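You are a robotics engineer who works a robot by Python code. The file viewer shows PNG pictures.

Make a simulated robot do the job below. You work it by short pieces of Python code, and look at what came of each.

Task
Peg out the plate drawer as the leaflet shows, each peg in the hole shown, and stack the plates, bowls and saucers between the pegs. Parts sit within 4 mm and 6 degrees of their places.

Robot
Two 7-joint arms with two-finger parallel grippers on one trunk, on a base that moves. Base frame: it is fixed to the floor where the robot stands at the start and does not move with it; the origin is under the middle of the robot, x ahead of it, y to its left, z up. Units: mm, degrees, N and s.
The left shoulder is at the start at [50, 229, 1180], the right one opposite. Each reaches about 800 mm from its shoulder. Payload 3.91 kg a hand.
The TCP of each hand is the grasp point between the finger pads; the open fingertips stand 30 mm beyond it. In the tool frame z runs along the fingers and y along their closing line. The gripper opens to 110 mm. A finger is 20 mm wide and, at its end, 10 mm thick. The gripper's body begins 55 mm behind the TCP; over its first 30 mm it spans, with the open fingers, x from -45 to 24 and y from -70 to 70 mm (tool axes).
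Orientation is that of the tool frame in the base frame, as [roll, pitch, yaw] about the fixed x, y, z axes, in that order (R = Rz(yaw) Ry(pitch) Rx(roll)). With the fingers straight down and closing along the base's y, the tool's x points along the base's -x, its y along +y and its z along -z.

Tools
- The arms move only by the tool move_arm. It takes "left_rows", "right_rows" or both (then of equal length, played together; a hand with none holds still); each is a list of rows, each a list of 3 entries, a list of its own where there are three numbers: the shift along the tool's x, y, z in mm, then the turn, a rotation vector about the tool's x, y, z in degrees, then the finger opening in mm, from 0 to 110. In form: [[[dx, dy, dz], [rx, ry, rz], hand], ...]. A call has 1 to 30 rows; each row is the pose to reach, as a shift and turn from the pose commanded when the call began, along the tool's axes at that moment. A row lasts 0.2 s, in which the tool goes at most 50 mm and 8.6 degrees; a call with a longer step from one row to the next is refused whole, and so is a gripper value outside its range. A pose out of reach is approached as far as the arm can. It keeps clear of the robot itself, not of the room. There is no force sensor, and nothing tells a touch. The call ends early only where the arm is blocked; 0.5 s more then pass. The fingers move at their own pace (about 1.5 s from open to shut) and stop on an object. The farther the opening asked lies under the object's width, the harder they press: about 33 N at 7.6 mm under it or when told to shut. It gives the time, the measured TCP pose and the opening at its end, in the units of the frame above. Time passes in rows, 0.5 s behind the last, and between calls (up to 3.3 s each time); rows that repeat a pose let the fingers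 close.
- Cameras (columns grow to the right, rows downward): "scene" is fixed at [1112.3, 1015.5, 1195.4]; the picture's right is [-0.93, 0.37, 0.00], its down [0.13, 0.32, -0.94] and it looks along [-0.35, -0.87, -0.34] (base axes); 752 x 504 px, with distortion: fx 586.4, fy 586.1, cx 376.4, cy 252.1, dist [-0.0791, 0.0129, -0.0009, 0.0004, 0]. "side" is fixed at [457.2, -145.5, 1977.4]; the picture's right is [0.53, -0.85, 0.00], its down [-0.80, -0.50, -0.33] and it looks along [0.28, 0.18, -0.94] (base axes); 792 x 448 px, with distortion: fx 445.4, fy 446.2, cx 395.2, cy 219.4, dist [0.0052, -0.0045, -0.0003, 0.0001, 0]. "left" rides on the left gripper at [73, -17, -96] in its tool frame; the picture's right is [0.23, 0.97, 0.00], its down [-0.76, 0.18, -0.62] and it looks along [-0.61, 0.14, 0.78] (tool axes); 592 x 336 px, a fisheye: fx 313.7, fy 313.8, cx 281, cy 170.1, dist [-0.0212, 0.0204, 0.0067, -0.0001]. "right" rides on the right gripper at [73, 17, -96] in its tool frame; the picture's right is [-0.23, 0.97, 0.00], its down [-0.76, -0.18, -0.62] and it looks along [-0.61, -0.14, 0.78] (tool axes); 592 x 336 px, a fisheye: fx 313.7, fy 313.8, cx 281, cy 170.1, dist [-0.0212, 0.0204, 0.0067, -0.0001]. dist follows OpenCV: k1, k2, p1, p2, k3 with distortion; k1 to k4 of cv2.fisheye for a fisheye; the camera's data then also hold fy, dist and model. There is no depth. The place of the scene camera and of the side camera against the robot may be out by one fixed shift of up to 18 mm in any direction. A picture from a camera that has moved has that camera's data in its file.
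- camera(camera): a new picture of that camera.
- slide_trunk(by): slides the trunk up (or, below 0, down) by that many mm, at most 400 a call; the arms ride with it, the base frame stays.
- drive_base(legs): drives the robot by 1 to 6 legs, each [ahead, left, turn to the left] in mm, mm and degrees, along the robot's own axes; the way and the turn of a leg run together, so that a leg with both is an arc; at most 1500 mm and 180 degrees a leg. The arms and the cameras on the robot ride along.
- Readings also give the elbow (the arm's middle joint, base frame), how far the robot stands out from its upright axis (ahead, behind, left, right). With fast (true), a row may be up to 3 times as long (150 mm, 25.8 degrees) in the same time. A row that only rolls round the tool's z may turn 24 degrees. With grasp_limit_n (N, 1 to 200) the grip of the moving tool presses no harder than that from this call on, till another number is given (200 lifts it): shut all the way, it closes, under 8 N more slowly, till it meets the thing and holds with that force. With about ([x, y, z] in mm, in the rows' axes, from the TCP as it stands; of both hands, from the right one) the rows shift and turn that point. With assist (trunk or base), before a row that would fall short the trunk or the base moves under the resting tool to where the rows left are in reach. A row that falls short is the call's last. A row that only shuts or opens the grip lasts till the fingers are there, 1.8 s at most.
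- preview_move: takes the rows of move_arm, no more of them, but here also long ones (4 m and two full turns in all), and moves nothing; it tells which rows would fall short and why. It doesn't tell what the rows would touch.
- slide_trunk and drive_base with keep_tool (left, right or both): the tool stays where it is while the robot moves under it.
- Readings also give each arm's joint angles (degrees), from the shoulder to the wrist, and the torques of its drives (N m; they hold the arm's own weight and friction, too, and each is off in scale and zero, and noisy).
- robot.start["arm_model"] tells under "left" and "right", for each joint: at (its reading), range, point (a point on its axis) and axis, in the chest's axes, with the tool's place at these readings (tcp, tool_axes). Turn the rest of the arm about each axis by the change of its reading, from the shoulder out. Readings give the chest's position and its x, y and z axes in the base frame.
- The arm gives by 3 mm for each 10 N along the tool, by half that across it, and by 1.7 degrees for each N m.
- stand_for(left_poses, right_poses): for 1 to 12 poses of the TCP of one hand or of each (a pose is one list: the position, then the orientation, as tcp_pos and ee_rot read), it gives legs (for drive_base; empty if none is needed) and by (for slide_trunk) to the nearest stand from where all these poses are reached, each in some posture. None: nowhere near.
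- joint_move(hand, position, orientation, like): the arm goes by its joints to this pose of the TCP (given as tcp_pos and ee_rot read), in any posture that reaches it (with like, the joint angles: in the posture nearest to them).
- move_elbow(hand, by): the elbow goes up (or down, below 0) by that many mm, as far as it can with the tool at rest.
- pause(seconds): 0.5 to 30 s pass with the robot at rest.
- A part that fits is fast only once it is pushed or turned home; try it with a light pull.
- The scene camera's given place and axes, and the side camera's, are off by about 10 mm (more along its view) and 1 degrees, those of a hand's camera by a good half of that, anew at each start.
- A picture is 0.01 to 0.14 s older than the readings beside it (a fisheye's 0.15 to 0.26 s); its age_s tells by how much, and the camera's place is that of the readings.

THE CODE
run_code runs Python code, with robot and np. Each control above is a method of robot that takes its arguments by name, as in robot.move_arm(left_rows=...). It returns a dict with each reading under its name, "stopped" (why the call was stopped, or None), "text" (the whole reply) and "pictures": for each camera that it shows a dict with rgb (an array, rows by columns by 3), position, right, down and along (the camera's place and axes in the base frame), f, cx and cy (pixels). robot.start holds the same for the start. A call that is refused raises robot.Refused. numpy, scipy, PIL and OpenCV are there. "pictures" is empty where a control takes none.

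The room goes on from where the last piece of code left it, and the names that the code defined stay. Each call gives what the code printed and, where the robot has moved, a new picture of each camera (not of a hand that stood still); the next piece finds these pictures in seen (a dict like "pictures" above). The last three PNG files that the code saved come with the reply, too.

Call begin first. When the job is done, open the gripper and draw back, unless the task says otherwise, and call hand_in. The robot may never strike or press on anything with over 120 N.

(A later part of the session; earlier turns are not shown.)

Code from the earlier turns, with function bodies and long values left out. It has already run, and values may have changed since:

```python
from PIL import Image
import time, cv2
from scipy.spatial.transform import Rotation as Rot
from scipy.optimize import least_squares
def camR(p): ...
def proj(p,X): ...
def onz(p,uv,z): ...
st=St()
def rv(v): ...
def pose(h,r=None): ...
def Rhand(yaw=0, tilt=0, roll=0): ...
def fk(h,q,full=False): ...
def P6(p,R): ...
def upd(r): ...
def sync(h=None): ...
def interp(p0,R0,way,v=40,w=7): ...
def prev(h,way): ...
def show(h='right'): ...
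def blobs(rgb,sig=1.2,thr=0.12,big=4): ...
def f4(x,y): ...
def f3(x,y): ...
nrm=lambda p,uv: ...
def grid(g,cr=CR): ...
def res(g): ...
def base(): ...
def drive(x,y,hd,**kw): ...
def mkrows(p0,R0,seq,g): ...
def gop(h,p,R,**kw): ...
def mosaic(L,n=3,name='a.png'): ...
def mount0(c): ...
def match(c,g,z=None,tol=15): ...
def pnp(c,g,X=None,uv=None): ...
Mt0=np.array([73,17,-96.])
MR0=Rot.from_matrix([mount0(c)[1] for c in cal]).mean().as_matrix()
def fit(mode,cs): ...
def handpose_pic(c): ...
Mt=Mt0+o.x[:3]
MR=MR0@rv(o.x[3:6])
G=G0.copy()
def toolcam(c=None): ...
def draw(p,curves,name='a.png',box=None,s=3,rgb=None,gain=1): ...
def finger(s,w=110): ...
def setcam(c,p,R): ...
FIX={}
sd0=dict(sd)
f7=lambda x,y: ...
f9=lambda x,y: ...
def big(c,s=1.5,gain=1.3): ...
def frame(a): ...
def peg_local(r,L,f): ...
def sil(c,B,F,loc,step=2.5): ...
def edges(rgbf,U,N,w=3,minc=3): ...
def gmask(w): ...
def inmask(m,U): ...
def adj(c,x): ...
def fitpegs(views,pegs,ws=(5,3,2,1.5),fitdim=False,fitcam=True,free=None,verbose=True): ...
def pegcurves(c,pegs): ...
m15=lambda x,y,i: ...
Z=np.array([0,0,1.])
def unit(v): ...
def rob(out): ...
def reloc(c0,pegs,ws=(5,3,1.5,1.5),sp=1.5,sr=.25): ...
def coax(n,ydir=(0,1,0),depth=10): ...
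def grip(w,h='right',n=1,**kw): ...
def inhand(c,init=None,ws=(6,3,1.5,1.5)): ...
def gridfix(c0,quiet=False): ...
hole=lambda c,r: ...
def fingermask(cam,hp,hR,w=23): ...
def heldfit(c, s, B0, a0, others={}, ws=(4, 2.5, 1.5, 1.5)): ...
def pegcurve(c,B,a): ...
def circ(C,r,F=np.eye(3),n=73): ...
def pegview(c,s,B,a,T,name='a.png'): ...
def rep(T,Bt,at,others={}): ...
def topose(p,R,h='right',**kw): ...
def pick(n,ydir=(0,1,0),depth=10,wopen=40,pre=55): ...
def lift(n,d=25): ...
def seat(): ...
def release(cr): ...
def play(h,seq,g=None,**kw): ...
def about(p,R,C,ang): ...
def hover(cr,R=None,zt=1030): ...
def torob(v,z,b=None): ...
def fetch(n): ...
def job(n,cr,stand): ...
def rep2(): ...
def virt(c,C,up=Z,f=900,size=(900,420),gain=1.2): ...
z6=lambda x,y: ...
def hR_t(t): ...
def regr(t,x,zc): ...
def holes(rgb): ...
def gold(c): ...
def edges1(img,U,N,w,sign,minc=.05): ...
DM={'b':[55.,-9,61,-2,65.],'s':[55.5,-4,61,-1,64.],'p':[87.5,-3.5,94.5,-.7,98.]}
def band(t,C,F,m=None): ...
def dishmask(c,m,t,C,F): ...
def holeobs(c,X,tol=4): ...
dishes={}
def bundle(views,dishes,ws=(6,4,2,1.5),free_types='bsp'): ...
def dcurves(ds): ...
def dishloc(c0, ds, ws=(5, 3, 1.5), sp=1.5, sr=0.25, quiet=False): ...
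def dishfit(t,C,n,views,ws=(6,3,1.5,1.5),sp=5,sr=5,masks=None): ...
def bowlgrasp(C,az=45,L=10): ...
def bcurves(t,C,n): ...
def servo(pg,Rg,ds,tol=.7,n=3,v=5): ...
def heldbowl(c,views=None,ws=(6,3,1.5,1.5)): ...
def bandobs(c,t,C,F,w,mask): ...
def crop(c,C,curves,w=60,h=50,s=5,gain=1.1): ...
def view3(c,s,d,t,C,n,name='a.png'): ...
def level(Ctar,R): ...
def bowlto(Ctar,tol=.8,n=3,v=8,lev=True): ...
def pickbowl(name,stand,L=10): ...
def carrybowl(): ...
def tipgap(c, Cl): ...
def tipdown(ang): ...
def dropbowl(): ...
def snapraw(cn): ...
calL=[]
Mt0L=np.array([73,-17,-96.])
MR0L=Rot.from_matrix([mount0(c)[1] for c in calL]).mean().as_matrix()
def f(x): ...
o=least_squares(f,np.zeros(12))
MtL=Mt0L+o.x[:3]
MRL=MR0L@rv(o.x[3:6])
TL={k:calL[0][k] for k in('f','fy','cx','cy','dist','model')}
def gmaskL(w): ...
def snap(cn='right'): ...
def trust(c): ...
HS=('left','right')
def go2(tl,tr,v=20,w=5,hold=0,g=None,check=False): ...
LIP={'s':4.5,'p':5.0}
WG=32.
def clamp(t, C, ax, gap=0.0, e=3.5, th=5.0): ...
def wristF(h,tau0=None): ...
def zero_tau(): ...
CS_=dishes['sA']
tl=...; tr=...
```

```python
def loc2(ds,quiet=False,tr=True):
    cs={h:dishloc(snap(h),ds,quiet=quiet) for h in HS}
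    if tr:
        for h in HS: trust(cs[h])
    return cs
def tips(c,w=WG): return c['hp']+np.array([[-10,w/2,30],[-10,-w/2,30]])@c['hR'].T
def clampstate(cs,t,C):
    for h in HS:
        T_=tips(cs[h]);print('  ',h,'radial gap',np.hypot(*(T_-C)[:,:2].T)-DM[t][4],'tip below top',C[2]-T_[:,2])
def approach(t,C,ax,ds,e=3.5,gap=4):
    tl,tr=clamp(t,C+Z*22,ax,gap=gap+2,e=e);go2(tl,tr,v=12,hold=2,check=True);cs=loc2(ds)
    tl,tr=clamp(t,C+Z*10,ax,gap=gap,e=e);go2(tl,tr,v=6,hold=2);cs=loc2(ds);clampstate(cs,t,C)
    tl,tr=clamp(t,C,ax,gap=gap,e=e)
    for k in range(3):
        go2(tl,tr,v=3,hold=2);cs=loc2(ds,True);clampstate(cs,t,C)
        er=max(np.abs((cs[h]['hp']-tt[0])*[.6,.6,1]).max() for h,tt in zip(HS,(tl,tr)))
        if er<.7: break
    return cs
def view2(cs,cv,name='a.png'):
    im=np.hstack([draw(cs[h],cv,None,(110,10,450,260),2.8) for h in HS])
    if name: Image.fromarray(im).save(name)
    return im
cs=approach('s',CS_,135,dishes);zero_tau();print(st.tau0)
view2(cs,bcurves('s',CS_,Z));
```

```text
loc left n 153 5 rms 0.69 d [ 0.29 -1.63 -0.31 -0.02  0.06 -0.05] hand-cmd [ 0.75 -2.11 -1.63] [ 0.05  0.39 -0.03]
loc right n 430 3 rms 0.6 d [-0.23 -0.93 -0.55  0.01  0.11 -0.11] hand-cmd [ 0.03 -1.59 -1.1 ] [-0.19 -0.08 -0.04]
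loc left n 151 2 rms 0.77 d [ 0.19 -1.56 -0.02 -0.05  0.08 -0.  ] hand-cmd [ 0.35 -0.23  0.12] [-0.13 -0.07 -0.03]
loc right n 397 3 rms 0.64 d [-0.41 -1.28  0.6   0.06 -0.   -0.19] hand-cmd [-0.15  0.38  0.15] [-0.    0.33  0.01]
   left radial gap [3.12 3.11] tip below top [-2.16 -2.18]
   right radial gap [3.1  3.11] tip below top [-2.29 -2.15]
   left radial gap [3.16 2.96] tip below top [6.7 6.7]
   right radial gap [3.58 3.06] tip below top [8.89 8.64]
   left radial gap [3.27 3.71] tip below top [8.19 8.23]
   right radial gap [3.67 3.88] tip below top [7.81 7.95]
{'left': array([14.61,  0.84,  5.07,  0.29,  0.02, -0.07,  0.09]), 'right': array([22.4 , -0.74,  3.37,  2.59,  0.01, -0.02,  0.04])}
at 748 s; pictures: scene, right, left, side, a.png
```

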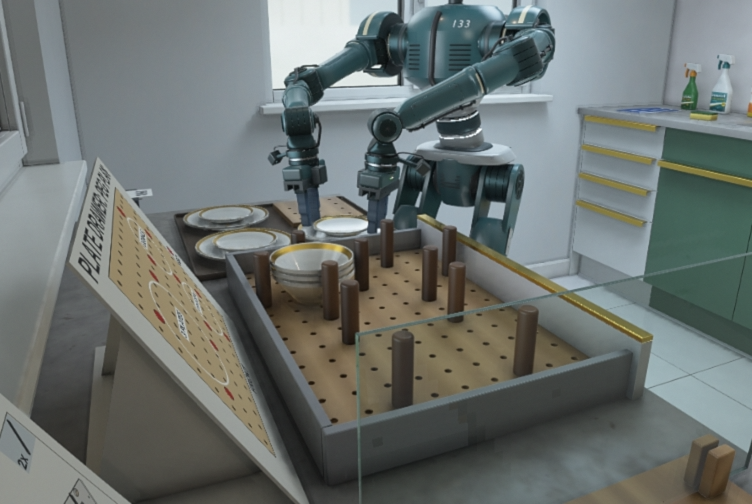

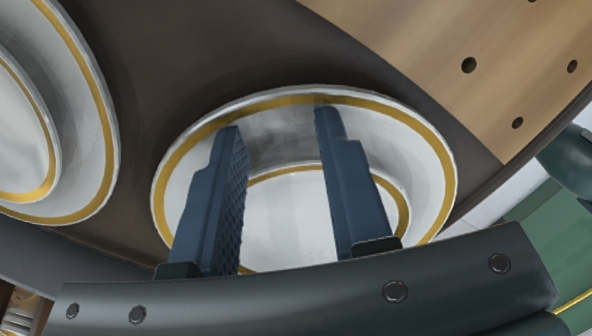

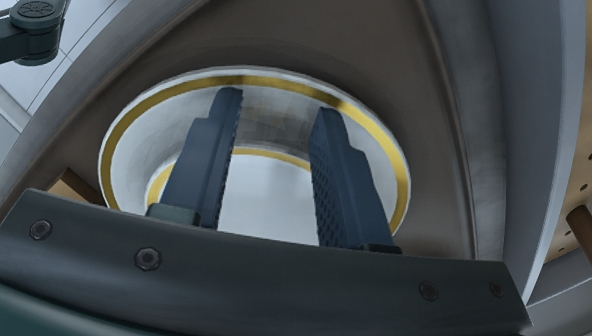

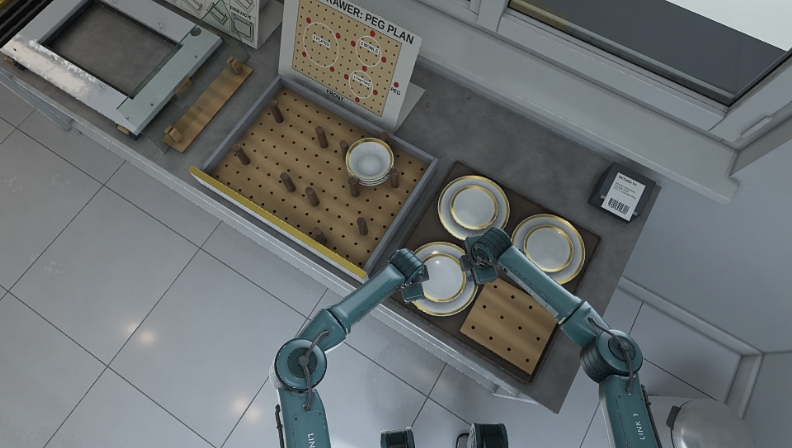

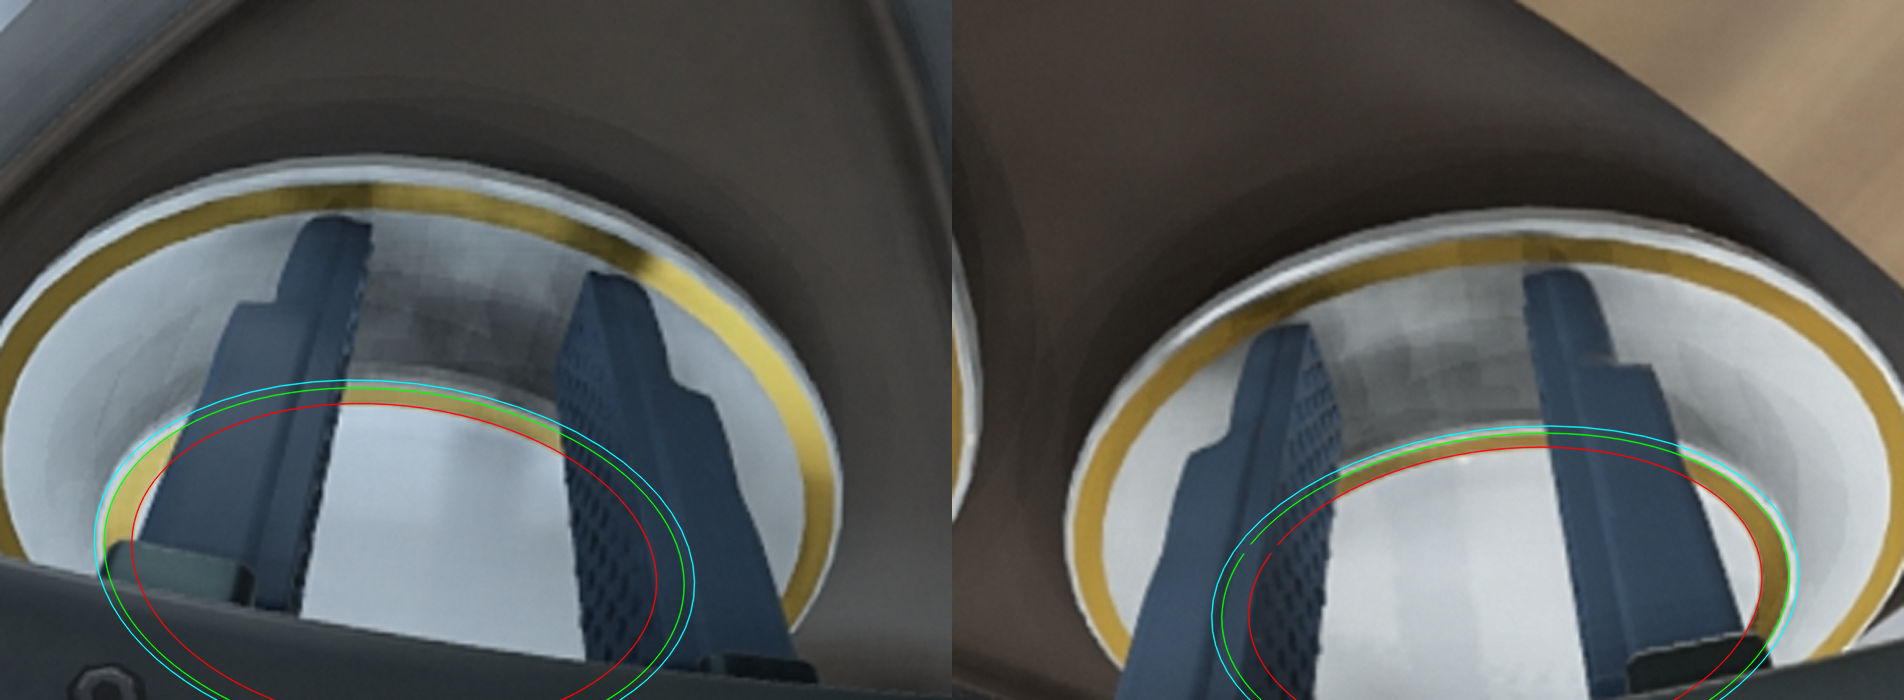

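```python
def shift2(d=(0,0,0),sq=0.,dz=0.,v=6,hold=2):
    # common shift d, each hand inward by sq, left up / right down by dz/2
    u=st.cmd['left'][0]-st.cmd['right'][0];u[2]=0;u=unit(u);d=np.array(d,float)
    return go2((st.cmd['left'][0]+d-u*sq+Z*dz/2,st.cmd['left'][1]),(st.cmd['right'][0]+d+u*sq-Z*dz/2,st.cmd['right'][1]),v=v,hold=hold)
def forces(pr=True):
    u=unit((pose('left')[0]-pose('right')[0])[:2]);tn=np.array([-u[1],u[0]])
    FL,FR=wristF('left'),wristF('right');o=np.array([-FL@u,FR@u,FL@tn,FR@tn])
    if pr: print('   squeeze L,R',o[:2],'sideways',o[2:],'widths',st.r['left_grip_width'],st.r['right_grip_width'],'span',round(np.linalg.norm(pose('left')[0]-pose('right')[0]),1))
    return o[:2].mean()
def held(t,C0,ds,n0=Z,ws=(4,2,1.5),fixed=('side','scene')):
    cs=loc2(ds,True,False);fx=[snap(k) for k in fixed]
    C,n,info=dishfit(t,C0,n0,[cs['left'],cs['right']]+fx,ws,sp=3,sr=3)
    print(t,C,'tilt',np.degrees(n[:2]),info);clampstate(cs,t,C);return cs,fx,C,n
shift2(sq=3.5,v=1.5);forces()
for k in range(4):
    shift2(sq=1.,v=1);F=forces()
    if F>13: break
C0=dishes.pop('sA');cs,fx,C,n=held('s',C0,dishes)
shift2((0,0,5),v=1.5);forces();cs,fx,C,n=held('s',C+Z*5,dishes)
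view2(cs,bcurves('s',C,n));Image.fromarray(np.hstack([crop(f_,C,bcurves('s',C,n),70,55,6) for f_ in fx])).save('b.png')
```

```text
squeeze L,R [-0.07  0.19] sideways [-0.4   0.15] widths 31.6 32.0 span 152.8
   squeeze L,R [0.09 0.27] sideways [-0.12  0.3 ] widths 31.6 32.0 span 149.1
   squeeze L,R [-0.14  0.34] sideways [-0.23  0.08] widths 31.6 32.0 span 147.2
   squeeze L,R [1.7  1.95] sideways [-0.23  0.59] widths 31.6 32.2 span 146.9
   squeeze L,R [4.34 4.05] sideways [-0.51 -0.55] widths 31.7 31.8 span 146.0
s [ 716.37 -118.34  834.61] tilt [-0.23  0.39] (325, np.float64(0.62))
   left radial gap [-1.48 -0.79] tip below top [8.79 8.79]
   right radial gap [-1.75 -0.98] tip below top [7.63 7.75]
   squeeze L,R [4.65 4.44] sideways [-0.69 -0.61] widths 31.7 32.2 span 145.6
s [ 716.56 -118.88  838.71] tilt [0.41 0.74] (319, np.float64(0.6))
   left radial gap [-1.68 -1.05] tip below top [8.64 8.6 ]
   right radial gap [-1.47 -0.79] tip below top [7.35 7.5 ]
at 753 s; pictures: scene, right, left, side, a.png, b.png
```

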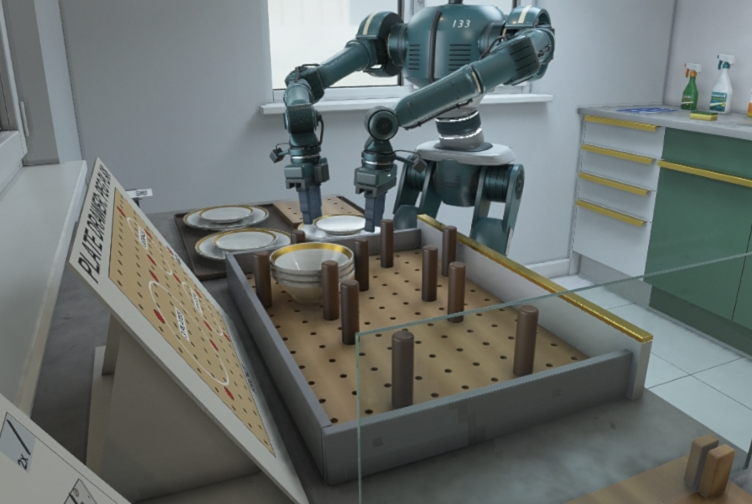

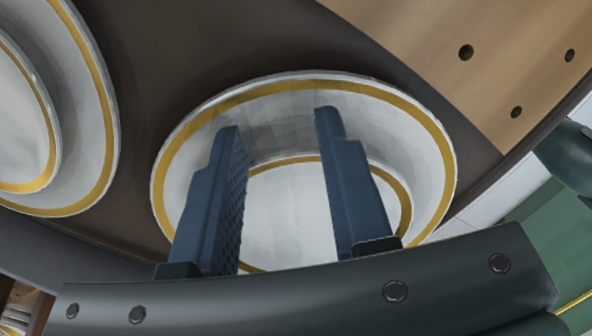

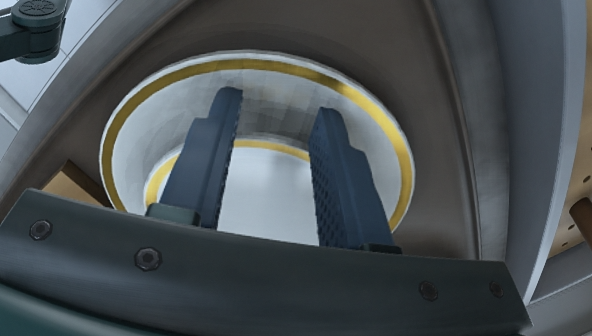

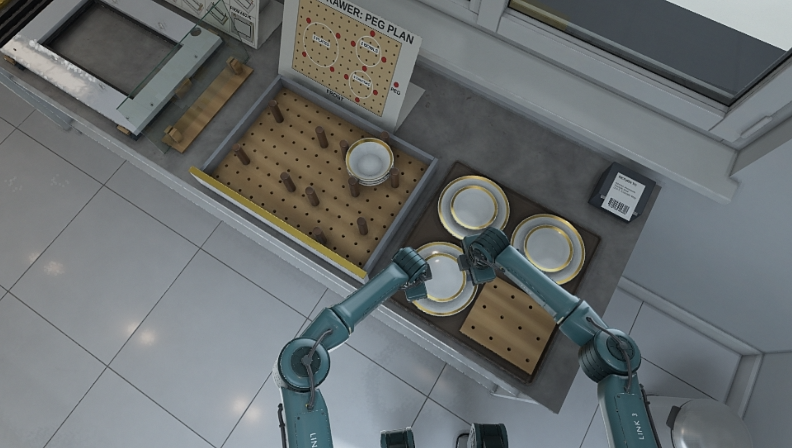

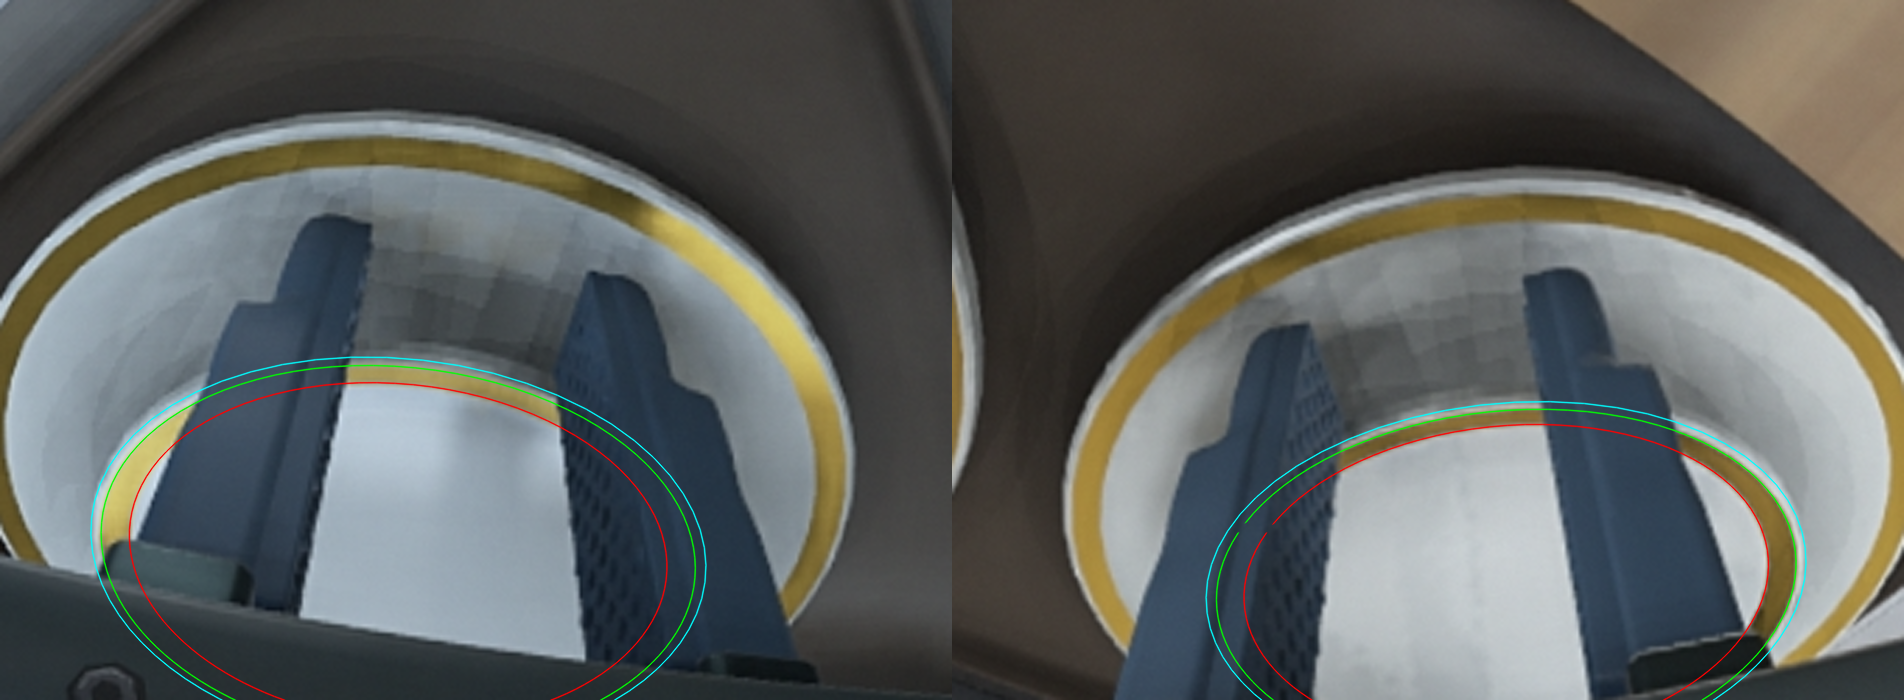

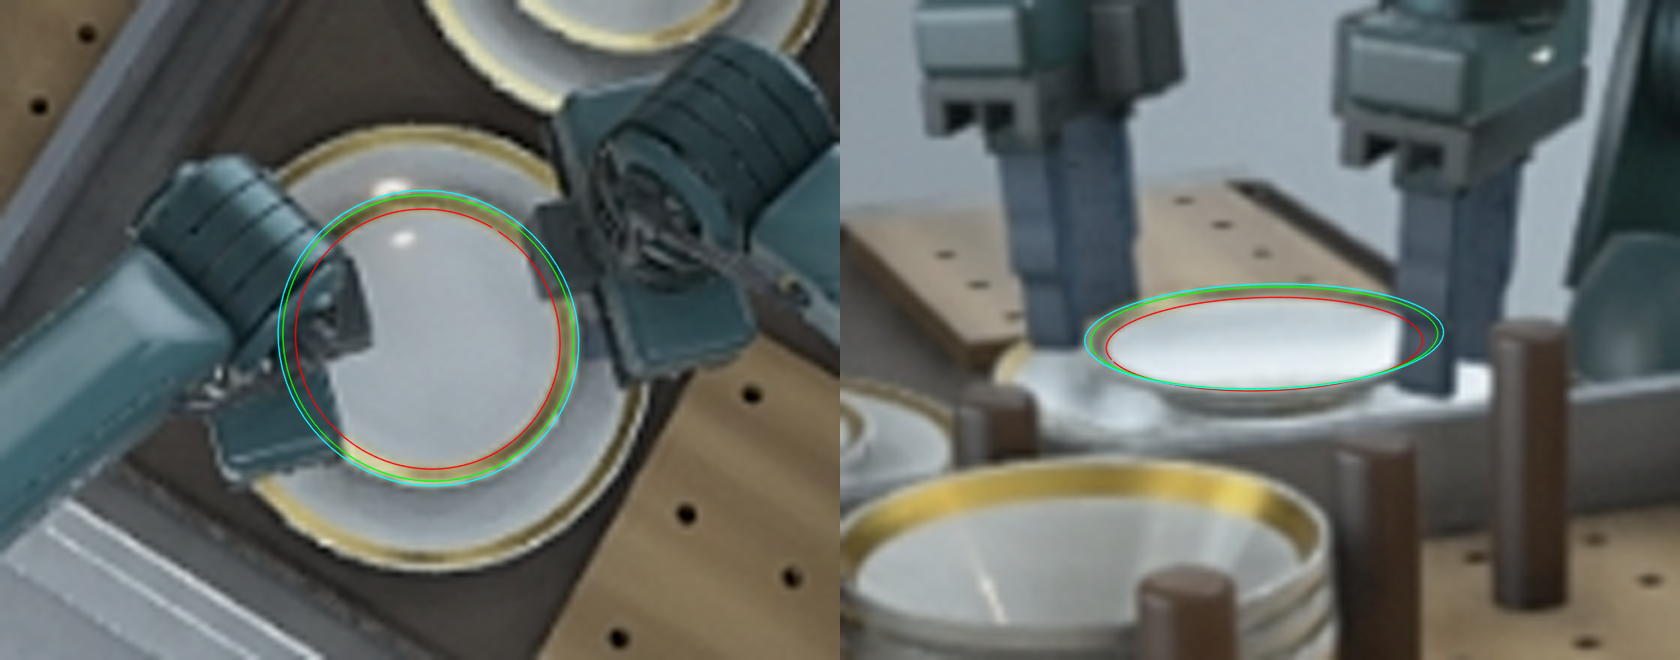

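```python
def setsq(Ft,tol=2.):
    for k in range(5):
        F=forces()
        if abs(F-Ft)<tol: return F
        shift2(sq=float(np.clip((Ft-F)/3.,-1.5,2)),v=1)
    return forces()
def drive2(legs):
    b0=base();yaw0=np.mean([np.degrees(np.arctan2(*pose(h)[1][[1,0],1])) for h in ('right',)])
    off={h:(st.cmd[h][0]-pose(h)[0]) for h in HS};R0={h:pose(h)[1] for h in HS}
    upd(robot.drive_base(legs=[[float(x) for x in l] for l in legs]))
    dy=np.mean([Rot.from_matrix(pose(h)[1]@R0[h].T).as_rotvec(degrees=True)[2] for h in HS]);Q_=rv([0,0,dy])
    for h in HS: st.cmd[h]=(pose(h)[0]+Q_@off[h],Q_@st.cmd[h][1])
    print('base',base(),'turned',round(dy,2))
setsq(14)
cs,fx,C,n=held('s',C,dishes)
upd(robot.pause(seconds=6));forces();cs,fx,C,n=held('s',C,dishes)
shift2((0,0,5),v=2)
m0=(pose('left')[0]+pose('right')[0])/2
drive2([[0,8,0]]);forces();cs,fx,C,n=held('s',C+Z*5+(pose('left')[0]+pose('right')[0])/2-m0,dishes)
shift2((0,0,1),v=2);forces()
view2(cs,bcurves('s',C,n));
```

```text
squeeze L,R [4.65 4.44] sideways [-0.69 -0.61] widths 31.7 32.2 span 145.6
   squeeze L,R [7.32 6.88] sideways [-0.55 -0.92] widths 32.0 32.1 span 146.2
   squeeze L,R [10.14  9.44] sideways [-0.88 -1.25] widths 32.0 32.1 span 145.3
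   squeeze L,R [12.67 12.01] sideways [-0.71 -2.38] widths 32.0 32.1 span 146.3
s [ 717.   -117.82  837.63] tilt [-0.13  1.41] (319, np.float64(0.62))
   left radial gap [-1.79 -1.13] tip below top [9.45 9.39]
   right radial gap [-1.64 -0.84] tip below top [6.56 6.7 ]
   squeeze L,R [12.77 12.25] sideways [-0.45 -2.52] widths 32.0 32.1 span 146.2
s [ 716.93 -117.76  837.7 ] tilt [-0.22  1.33] (319, np.float64(0.62))
   left radial gap [-1.84 -1.19] tip below top [9.51 9.47]
   right radial gap [-1.56 -0.75] tip below top [6.47 6.6 ]
base [ 250.8 -434.7   35.3] turned -0.01
   squeeze L,R [12.99 12.74] sideways [-0.33 -2.88] widths 32.0 32.1 span 145.3
s [ 712.11 -111.06  842.1 ] tilt [-0.56  2.68] (307, np.float64(0.64))
   left radial gap [-0.77 -0.11] tip below top [9.28 9.24]
   right radial gap [-2.12 -1.33] tip below top [5.92 6.06]
   squeeze L,R [13.56 12.95] sideways [-0.59 -2.58] widths 32.0 32.1 span 144.7
at 765 s; pictures: scene, right, left, side, a.png
```

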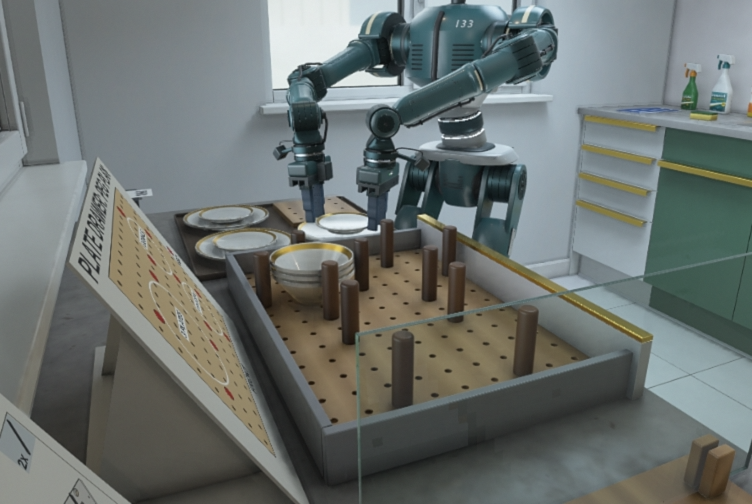

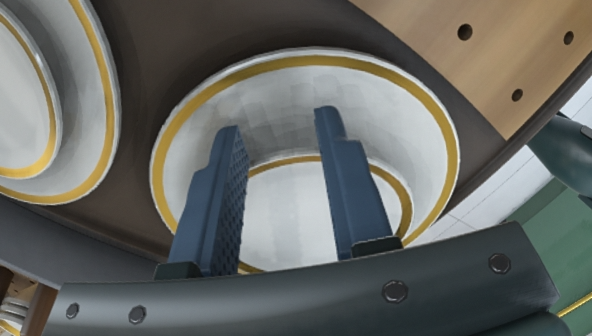

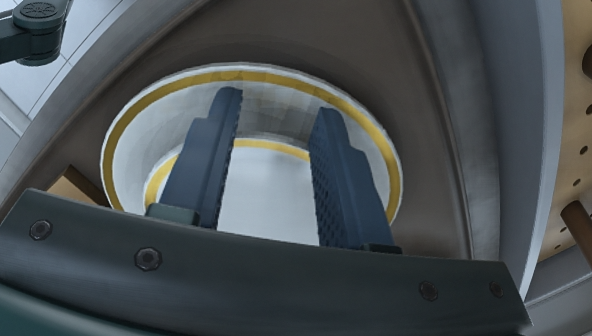

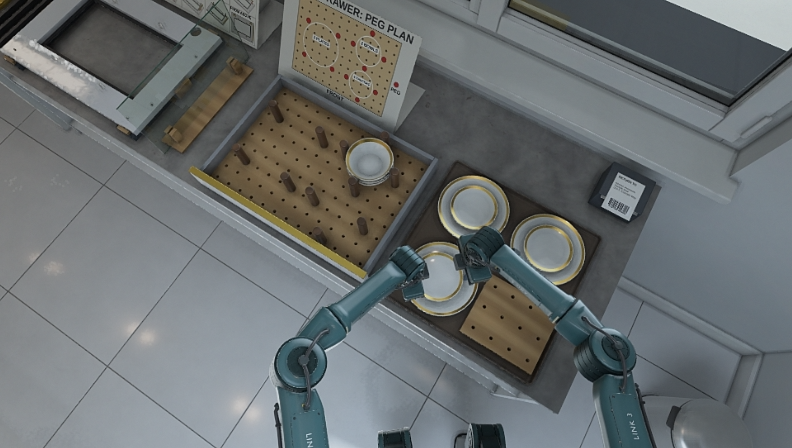

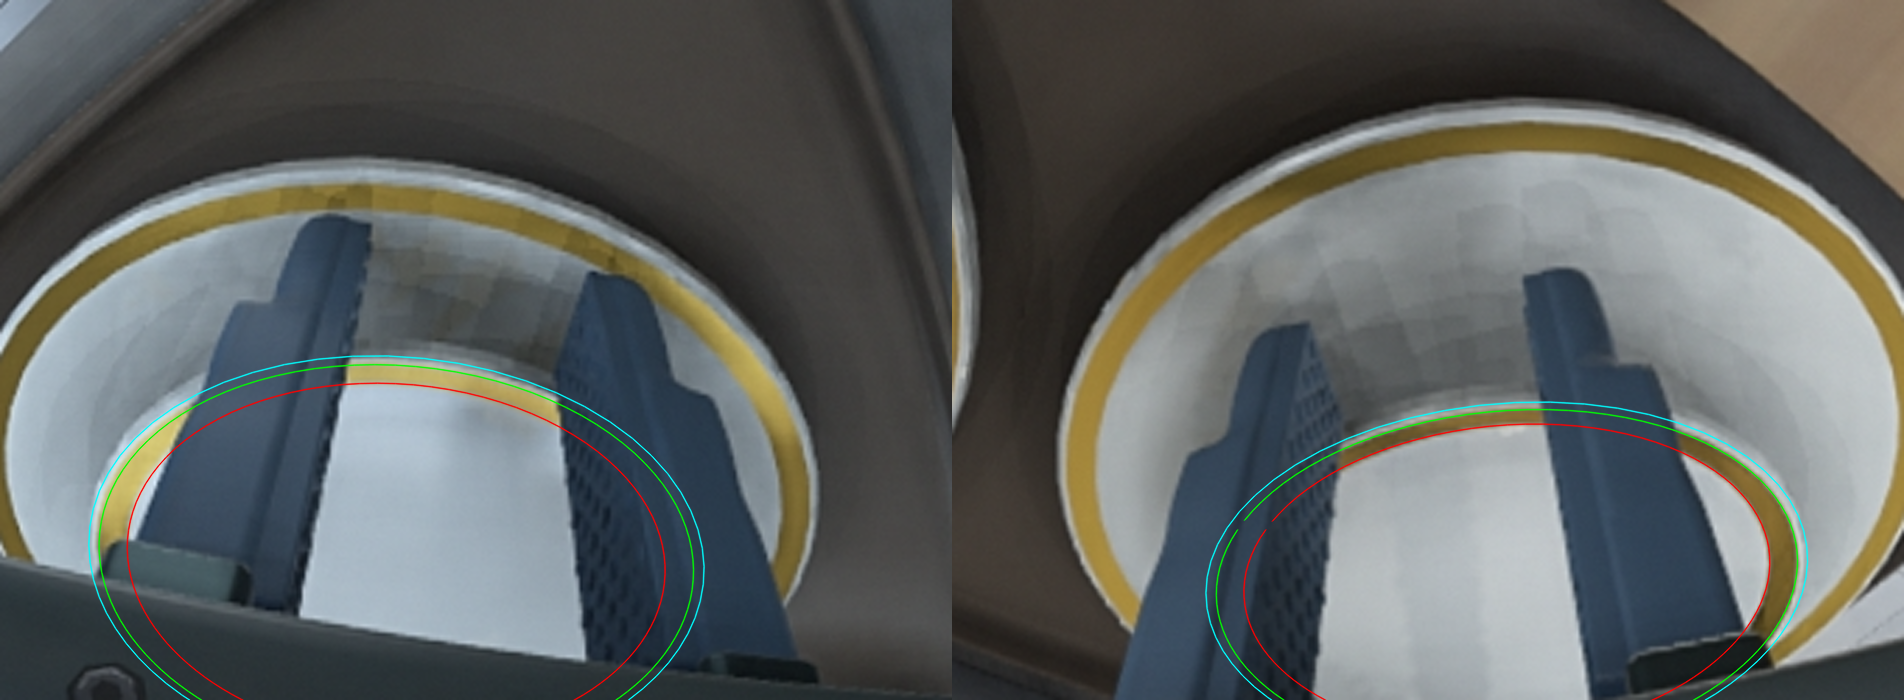

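```python
def mid(): return (pose('left')[0]+pose('right')[0])/2
def lift2(dz,Ft,step=25,v=5):
    n=int(np.ceil(abs(dz)/step))
    for k in range(n):
        shift2((0,0,dz/n),v=v,hold=1);F=forces()
        if abs(F-Ft)>3.5: setsq(Ft)
def driveby(d):
    b=base();l=rv([0,0,-b[2]])@np.r_[d[:2],0];drive2([[l[0],l[1],0]])
st.rel=C+Z-mid()
shift2(dz=2.5,v=1)
lift2(105,14)
cs,fx,C,n=held('s',mid()+st.rel,dishes);st.rel=C-mid()
TS=hole(9,2);driveby(TS-C);forces()
cs,fx,C,n=held('s',mid()+st.rel,{});st.rel=C-mid();print('err',C-TS)
view2(cs,bcurves('s',C,n));Image.fromarray(np.hstack([crop(f_,C,bcurves('s',C,n),70,55,6) for f_ in fx])).save('b.png')
```

```text
squeeze L,R [12.44 12.38] sideways [-0.48 -3.2 ] widths 32.0 32.1 span 145.3
   squeeze L,R [13.84 13.27] sideways [-0.77 -2.17] widths 32.0 32.5 span 144.3
   squeeze L,R [14.74 14.42] sideways [-1.14 -1.97] widths 32.0 32.5 span 145.2
   squeeze L,R [14.89 15.03] sideways [-0.35 -3.64] widths 32.0 32.5 span 144.6
   squeeze L,R [15.74 15.69] sideways [-0.46 -3.06] widths 32.2 32.5 span 143.9
s [ 712.9  -111.51  947.19] tilt [0.61 0.75] (317, np.float64(0.71))
   left radial gap [-1.57 -1.03] tip below top [8.16 8.24]
   right radial gap [-1.9  -1.21] tip below top [7.92 8.06]
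base [ 255.1 -123.9   35. ] turned 0.06
   squeeze L,R [15.8  15.68] sideways [-0.94 -3.09] widths 32.2 32.5 span 144.7
s [717.01 202.82 947.78] tilt [1.07 1.58] (358, np.float64(0.79))
   left radial gap [-1.07 -0.87] tip below top [7.95 7.94]
   right radial gap [-2.02 -1.21] tip below top [7.47 7.68]
err [ -2.35   2.06 127.87]
at 776 s; pictures: scene, right, left, side, a.png, b.png
```

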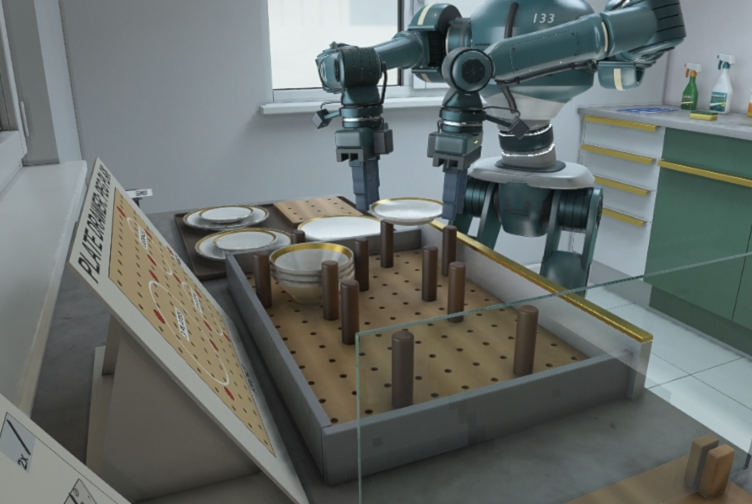

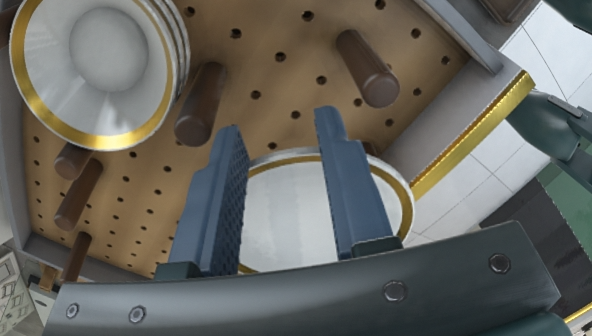

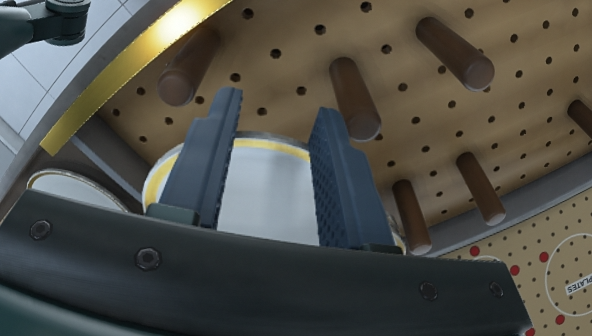

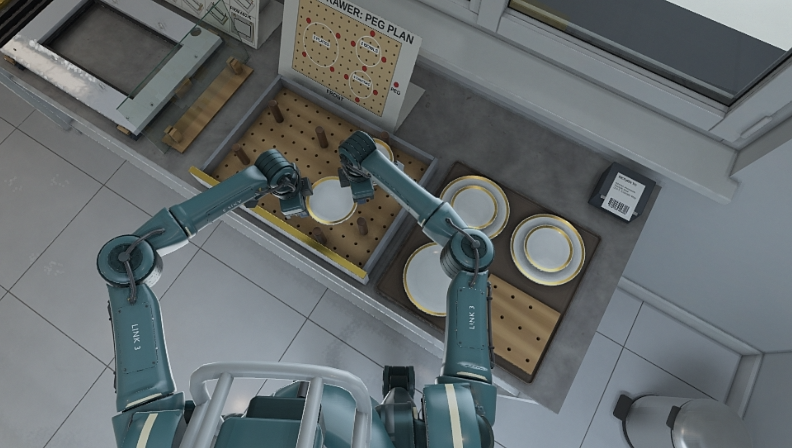

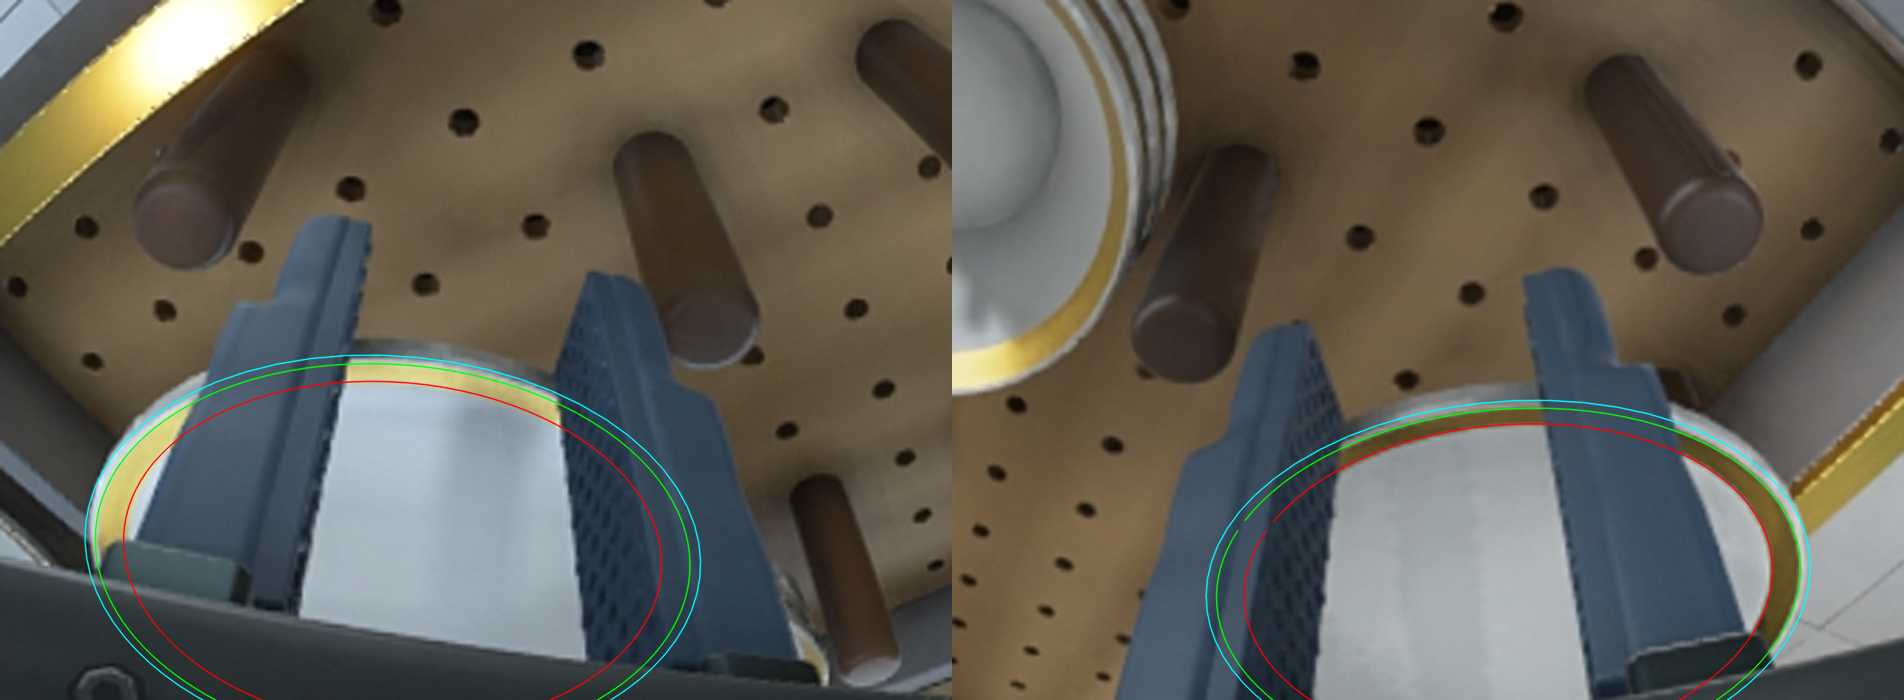

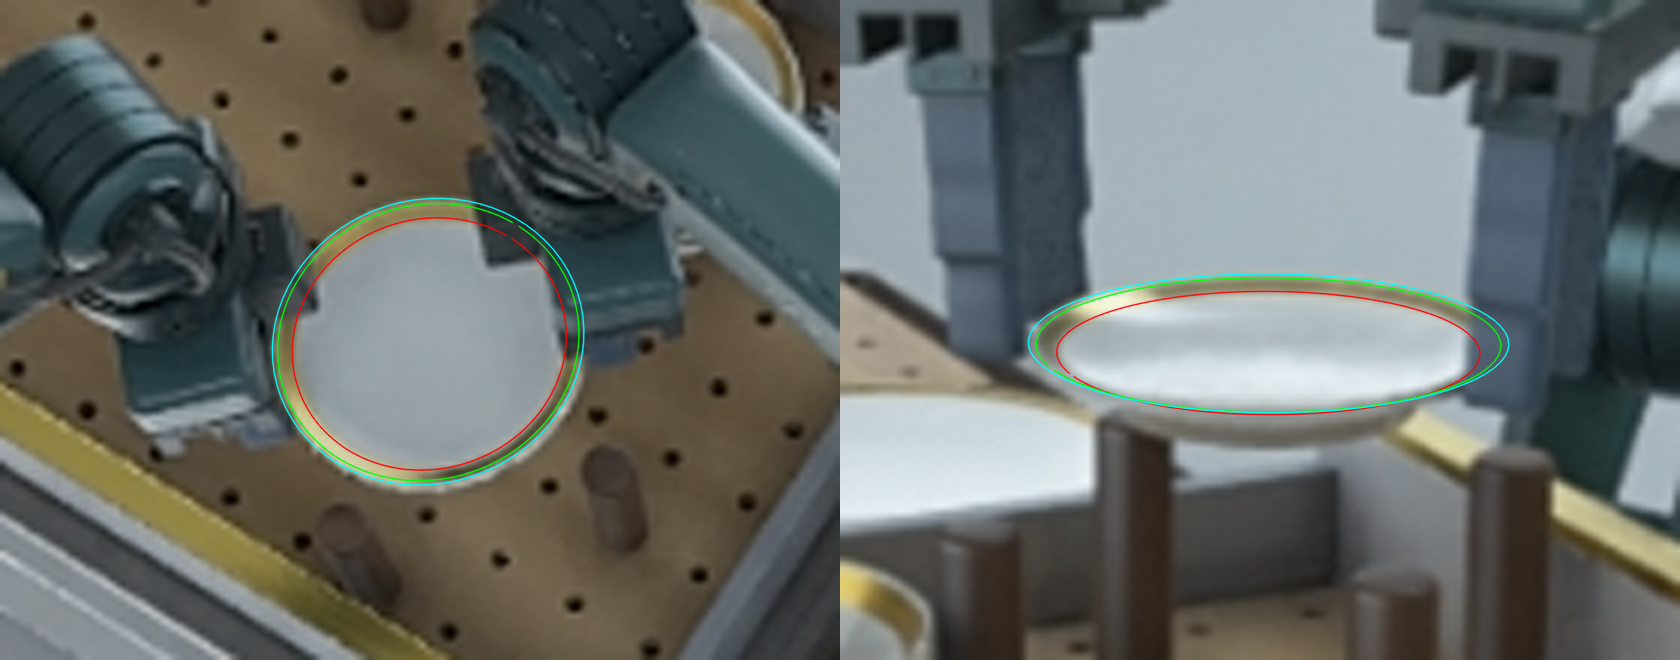

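```python
def centre(t,Ctar,C,ds={},tol=.8,n=3,v=5,Ft=None):
    for k in range(n):
        d=np.array(Ctar)-C
        if k: d[2]=0;d*=.8
        shift2(d,v=v);F=forces(False)
        cs=loc2(ds,True,False);fx=[snap('side'),snap('scene')]
        C,nn,info=dishfit(t,mid()+st.rel,st.n,[cs['left'],cs['right']]+fx,(4,2,1.5),sp=3,sr=3);st.rel=C-mid();st.n=nn
        print('  err',C-Ctar,'tilt',np.degrees(nn[:2]),'F',round(F,1),info,'holes',[len(holeobs(cs[h],grid(G))[0]) for h in HS])
        if np.hypot(*(C-Ctar)[:2])<tol: break
    clampstate(cs,t,C)
    if Ft and abs(F-Ft)>3.5: setsq(Ft)
    return cs,fx,C,nn
def show4(cs,fx,t,C,n,name='a.png'):
    cv=bcurves(t,C,n);k=6 if t!='p' else 4;w=(70,55) if t!='p' else (105,82)
    a=np.hstack([draw(cs[h],cv,None,(110,10,446,250),2.5) for h in HS]);b=np.hstack([crop(f_,C,cv,*w,k) for f_ in fx])
    Image.fromarray(np.vstack([a,b])).save(name)
st.n=n
for z in (920,880,848):
    cs,fx,C,n=centre('s',np.r_[TS[:2],z],C,Ft=14)
show4(cs,fx,'s',C,n)
```

```text
err [-0.56 -1.53  0.99] tilt [0.83 0.86] F 14.9 (368, np.float64(0.67)) holes [37, 28]
  err [-0.44  0.01  0.92] tilt [1.06 0.55] F 14.9 (363, np.float64(0.66)) holes [37, 28]
   left radial gap [-1.73 -1.23] tip below top [7.71 7.76]
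   right radial gap [-1.57 -0.75] tip below top [7.66 7.87]
  err [ 0.03  0.42 -0.37] tilt [0.77 0.98] F 14.5 (362, np.float64(0.87)) holes [22, 18]
   left radial gap [-1.68 -1.16] tip below top [8.21 8.22]
   right radial gap [-1.78 -1.02] tip below top [7.46 7.6 ]
  err [ 1.49 -0.71  0.45] tilt [0.41 0.8 ] F 13.1 (280, np.float64(0.9)) holes [13, 9]
  err [ 0.97 -0.35 -0.05] tilt [-0.59  1.07] F 13.4 (262, np.float64(0.93)) holes [13, 8]
  err [-0.55  0.27  0.1 ] tilt [0.26 1.25] F 13.1 (269, np.float64(0.89)) holes [14, 8]
   left radial gap [-1.29 -0.66] tip below top [8.27 8.31]
   right radial gap [-2.18 -1.4 ] tip below top [7.5  7.65]
at 784 s; pictures: scene, right, left, side, a.png
```

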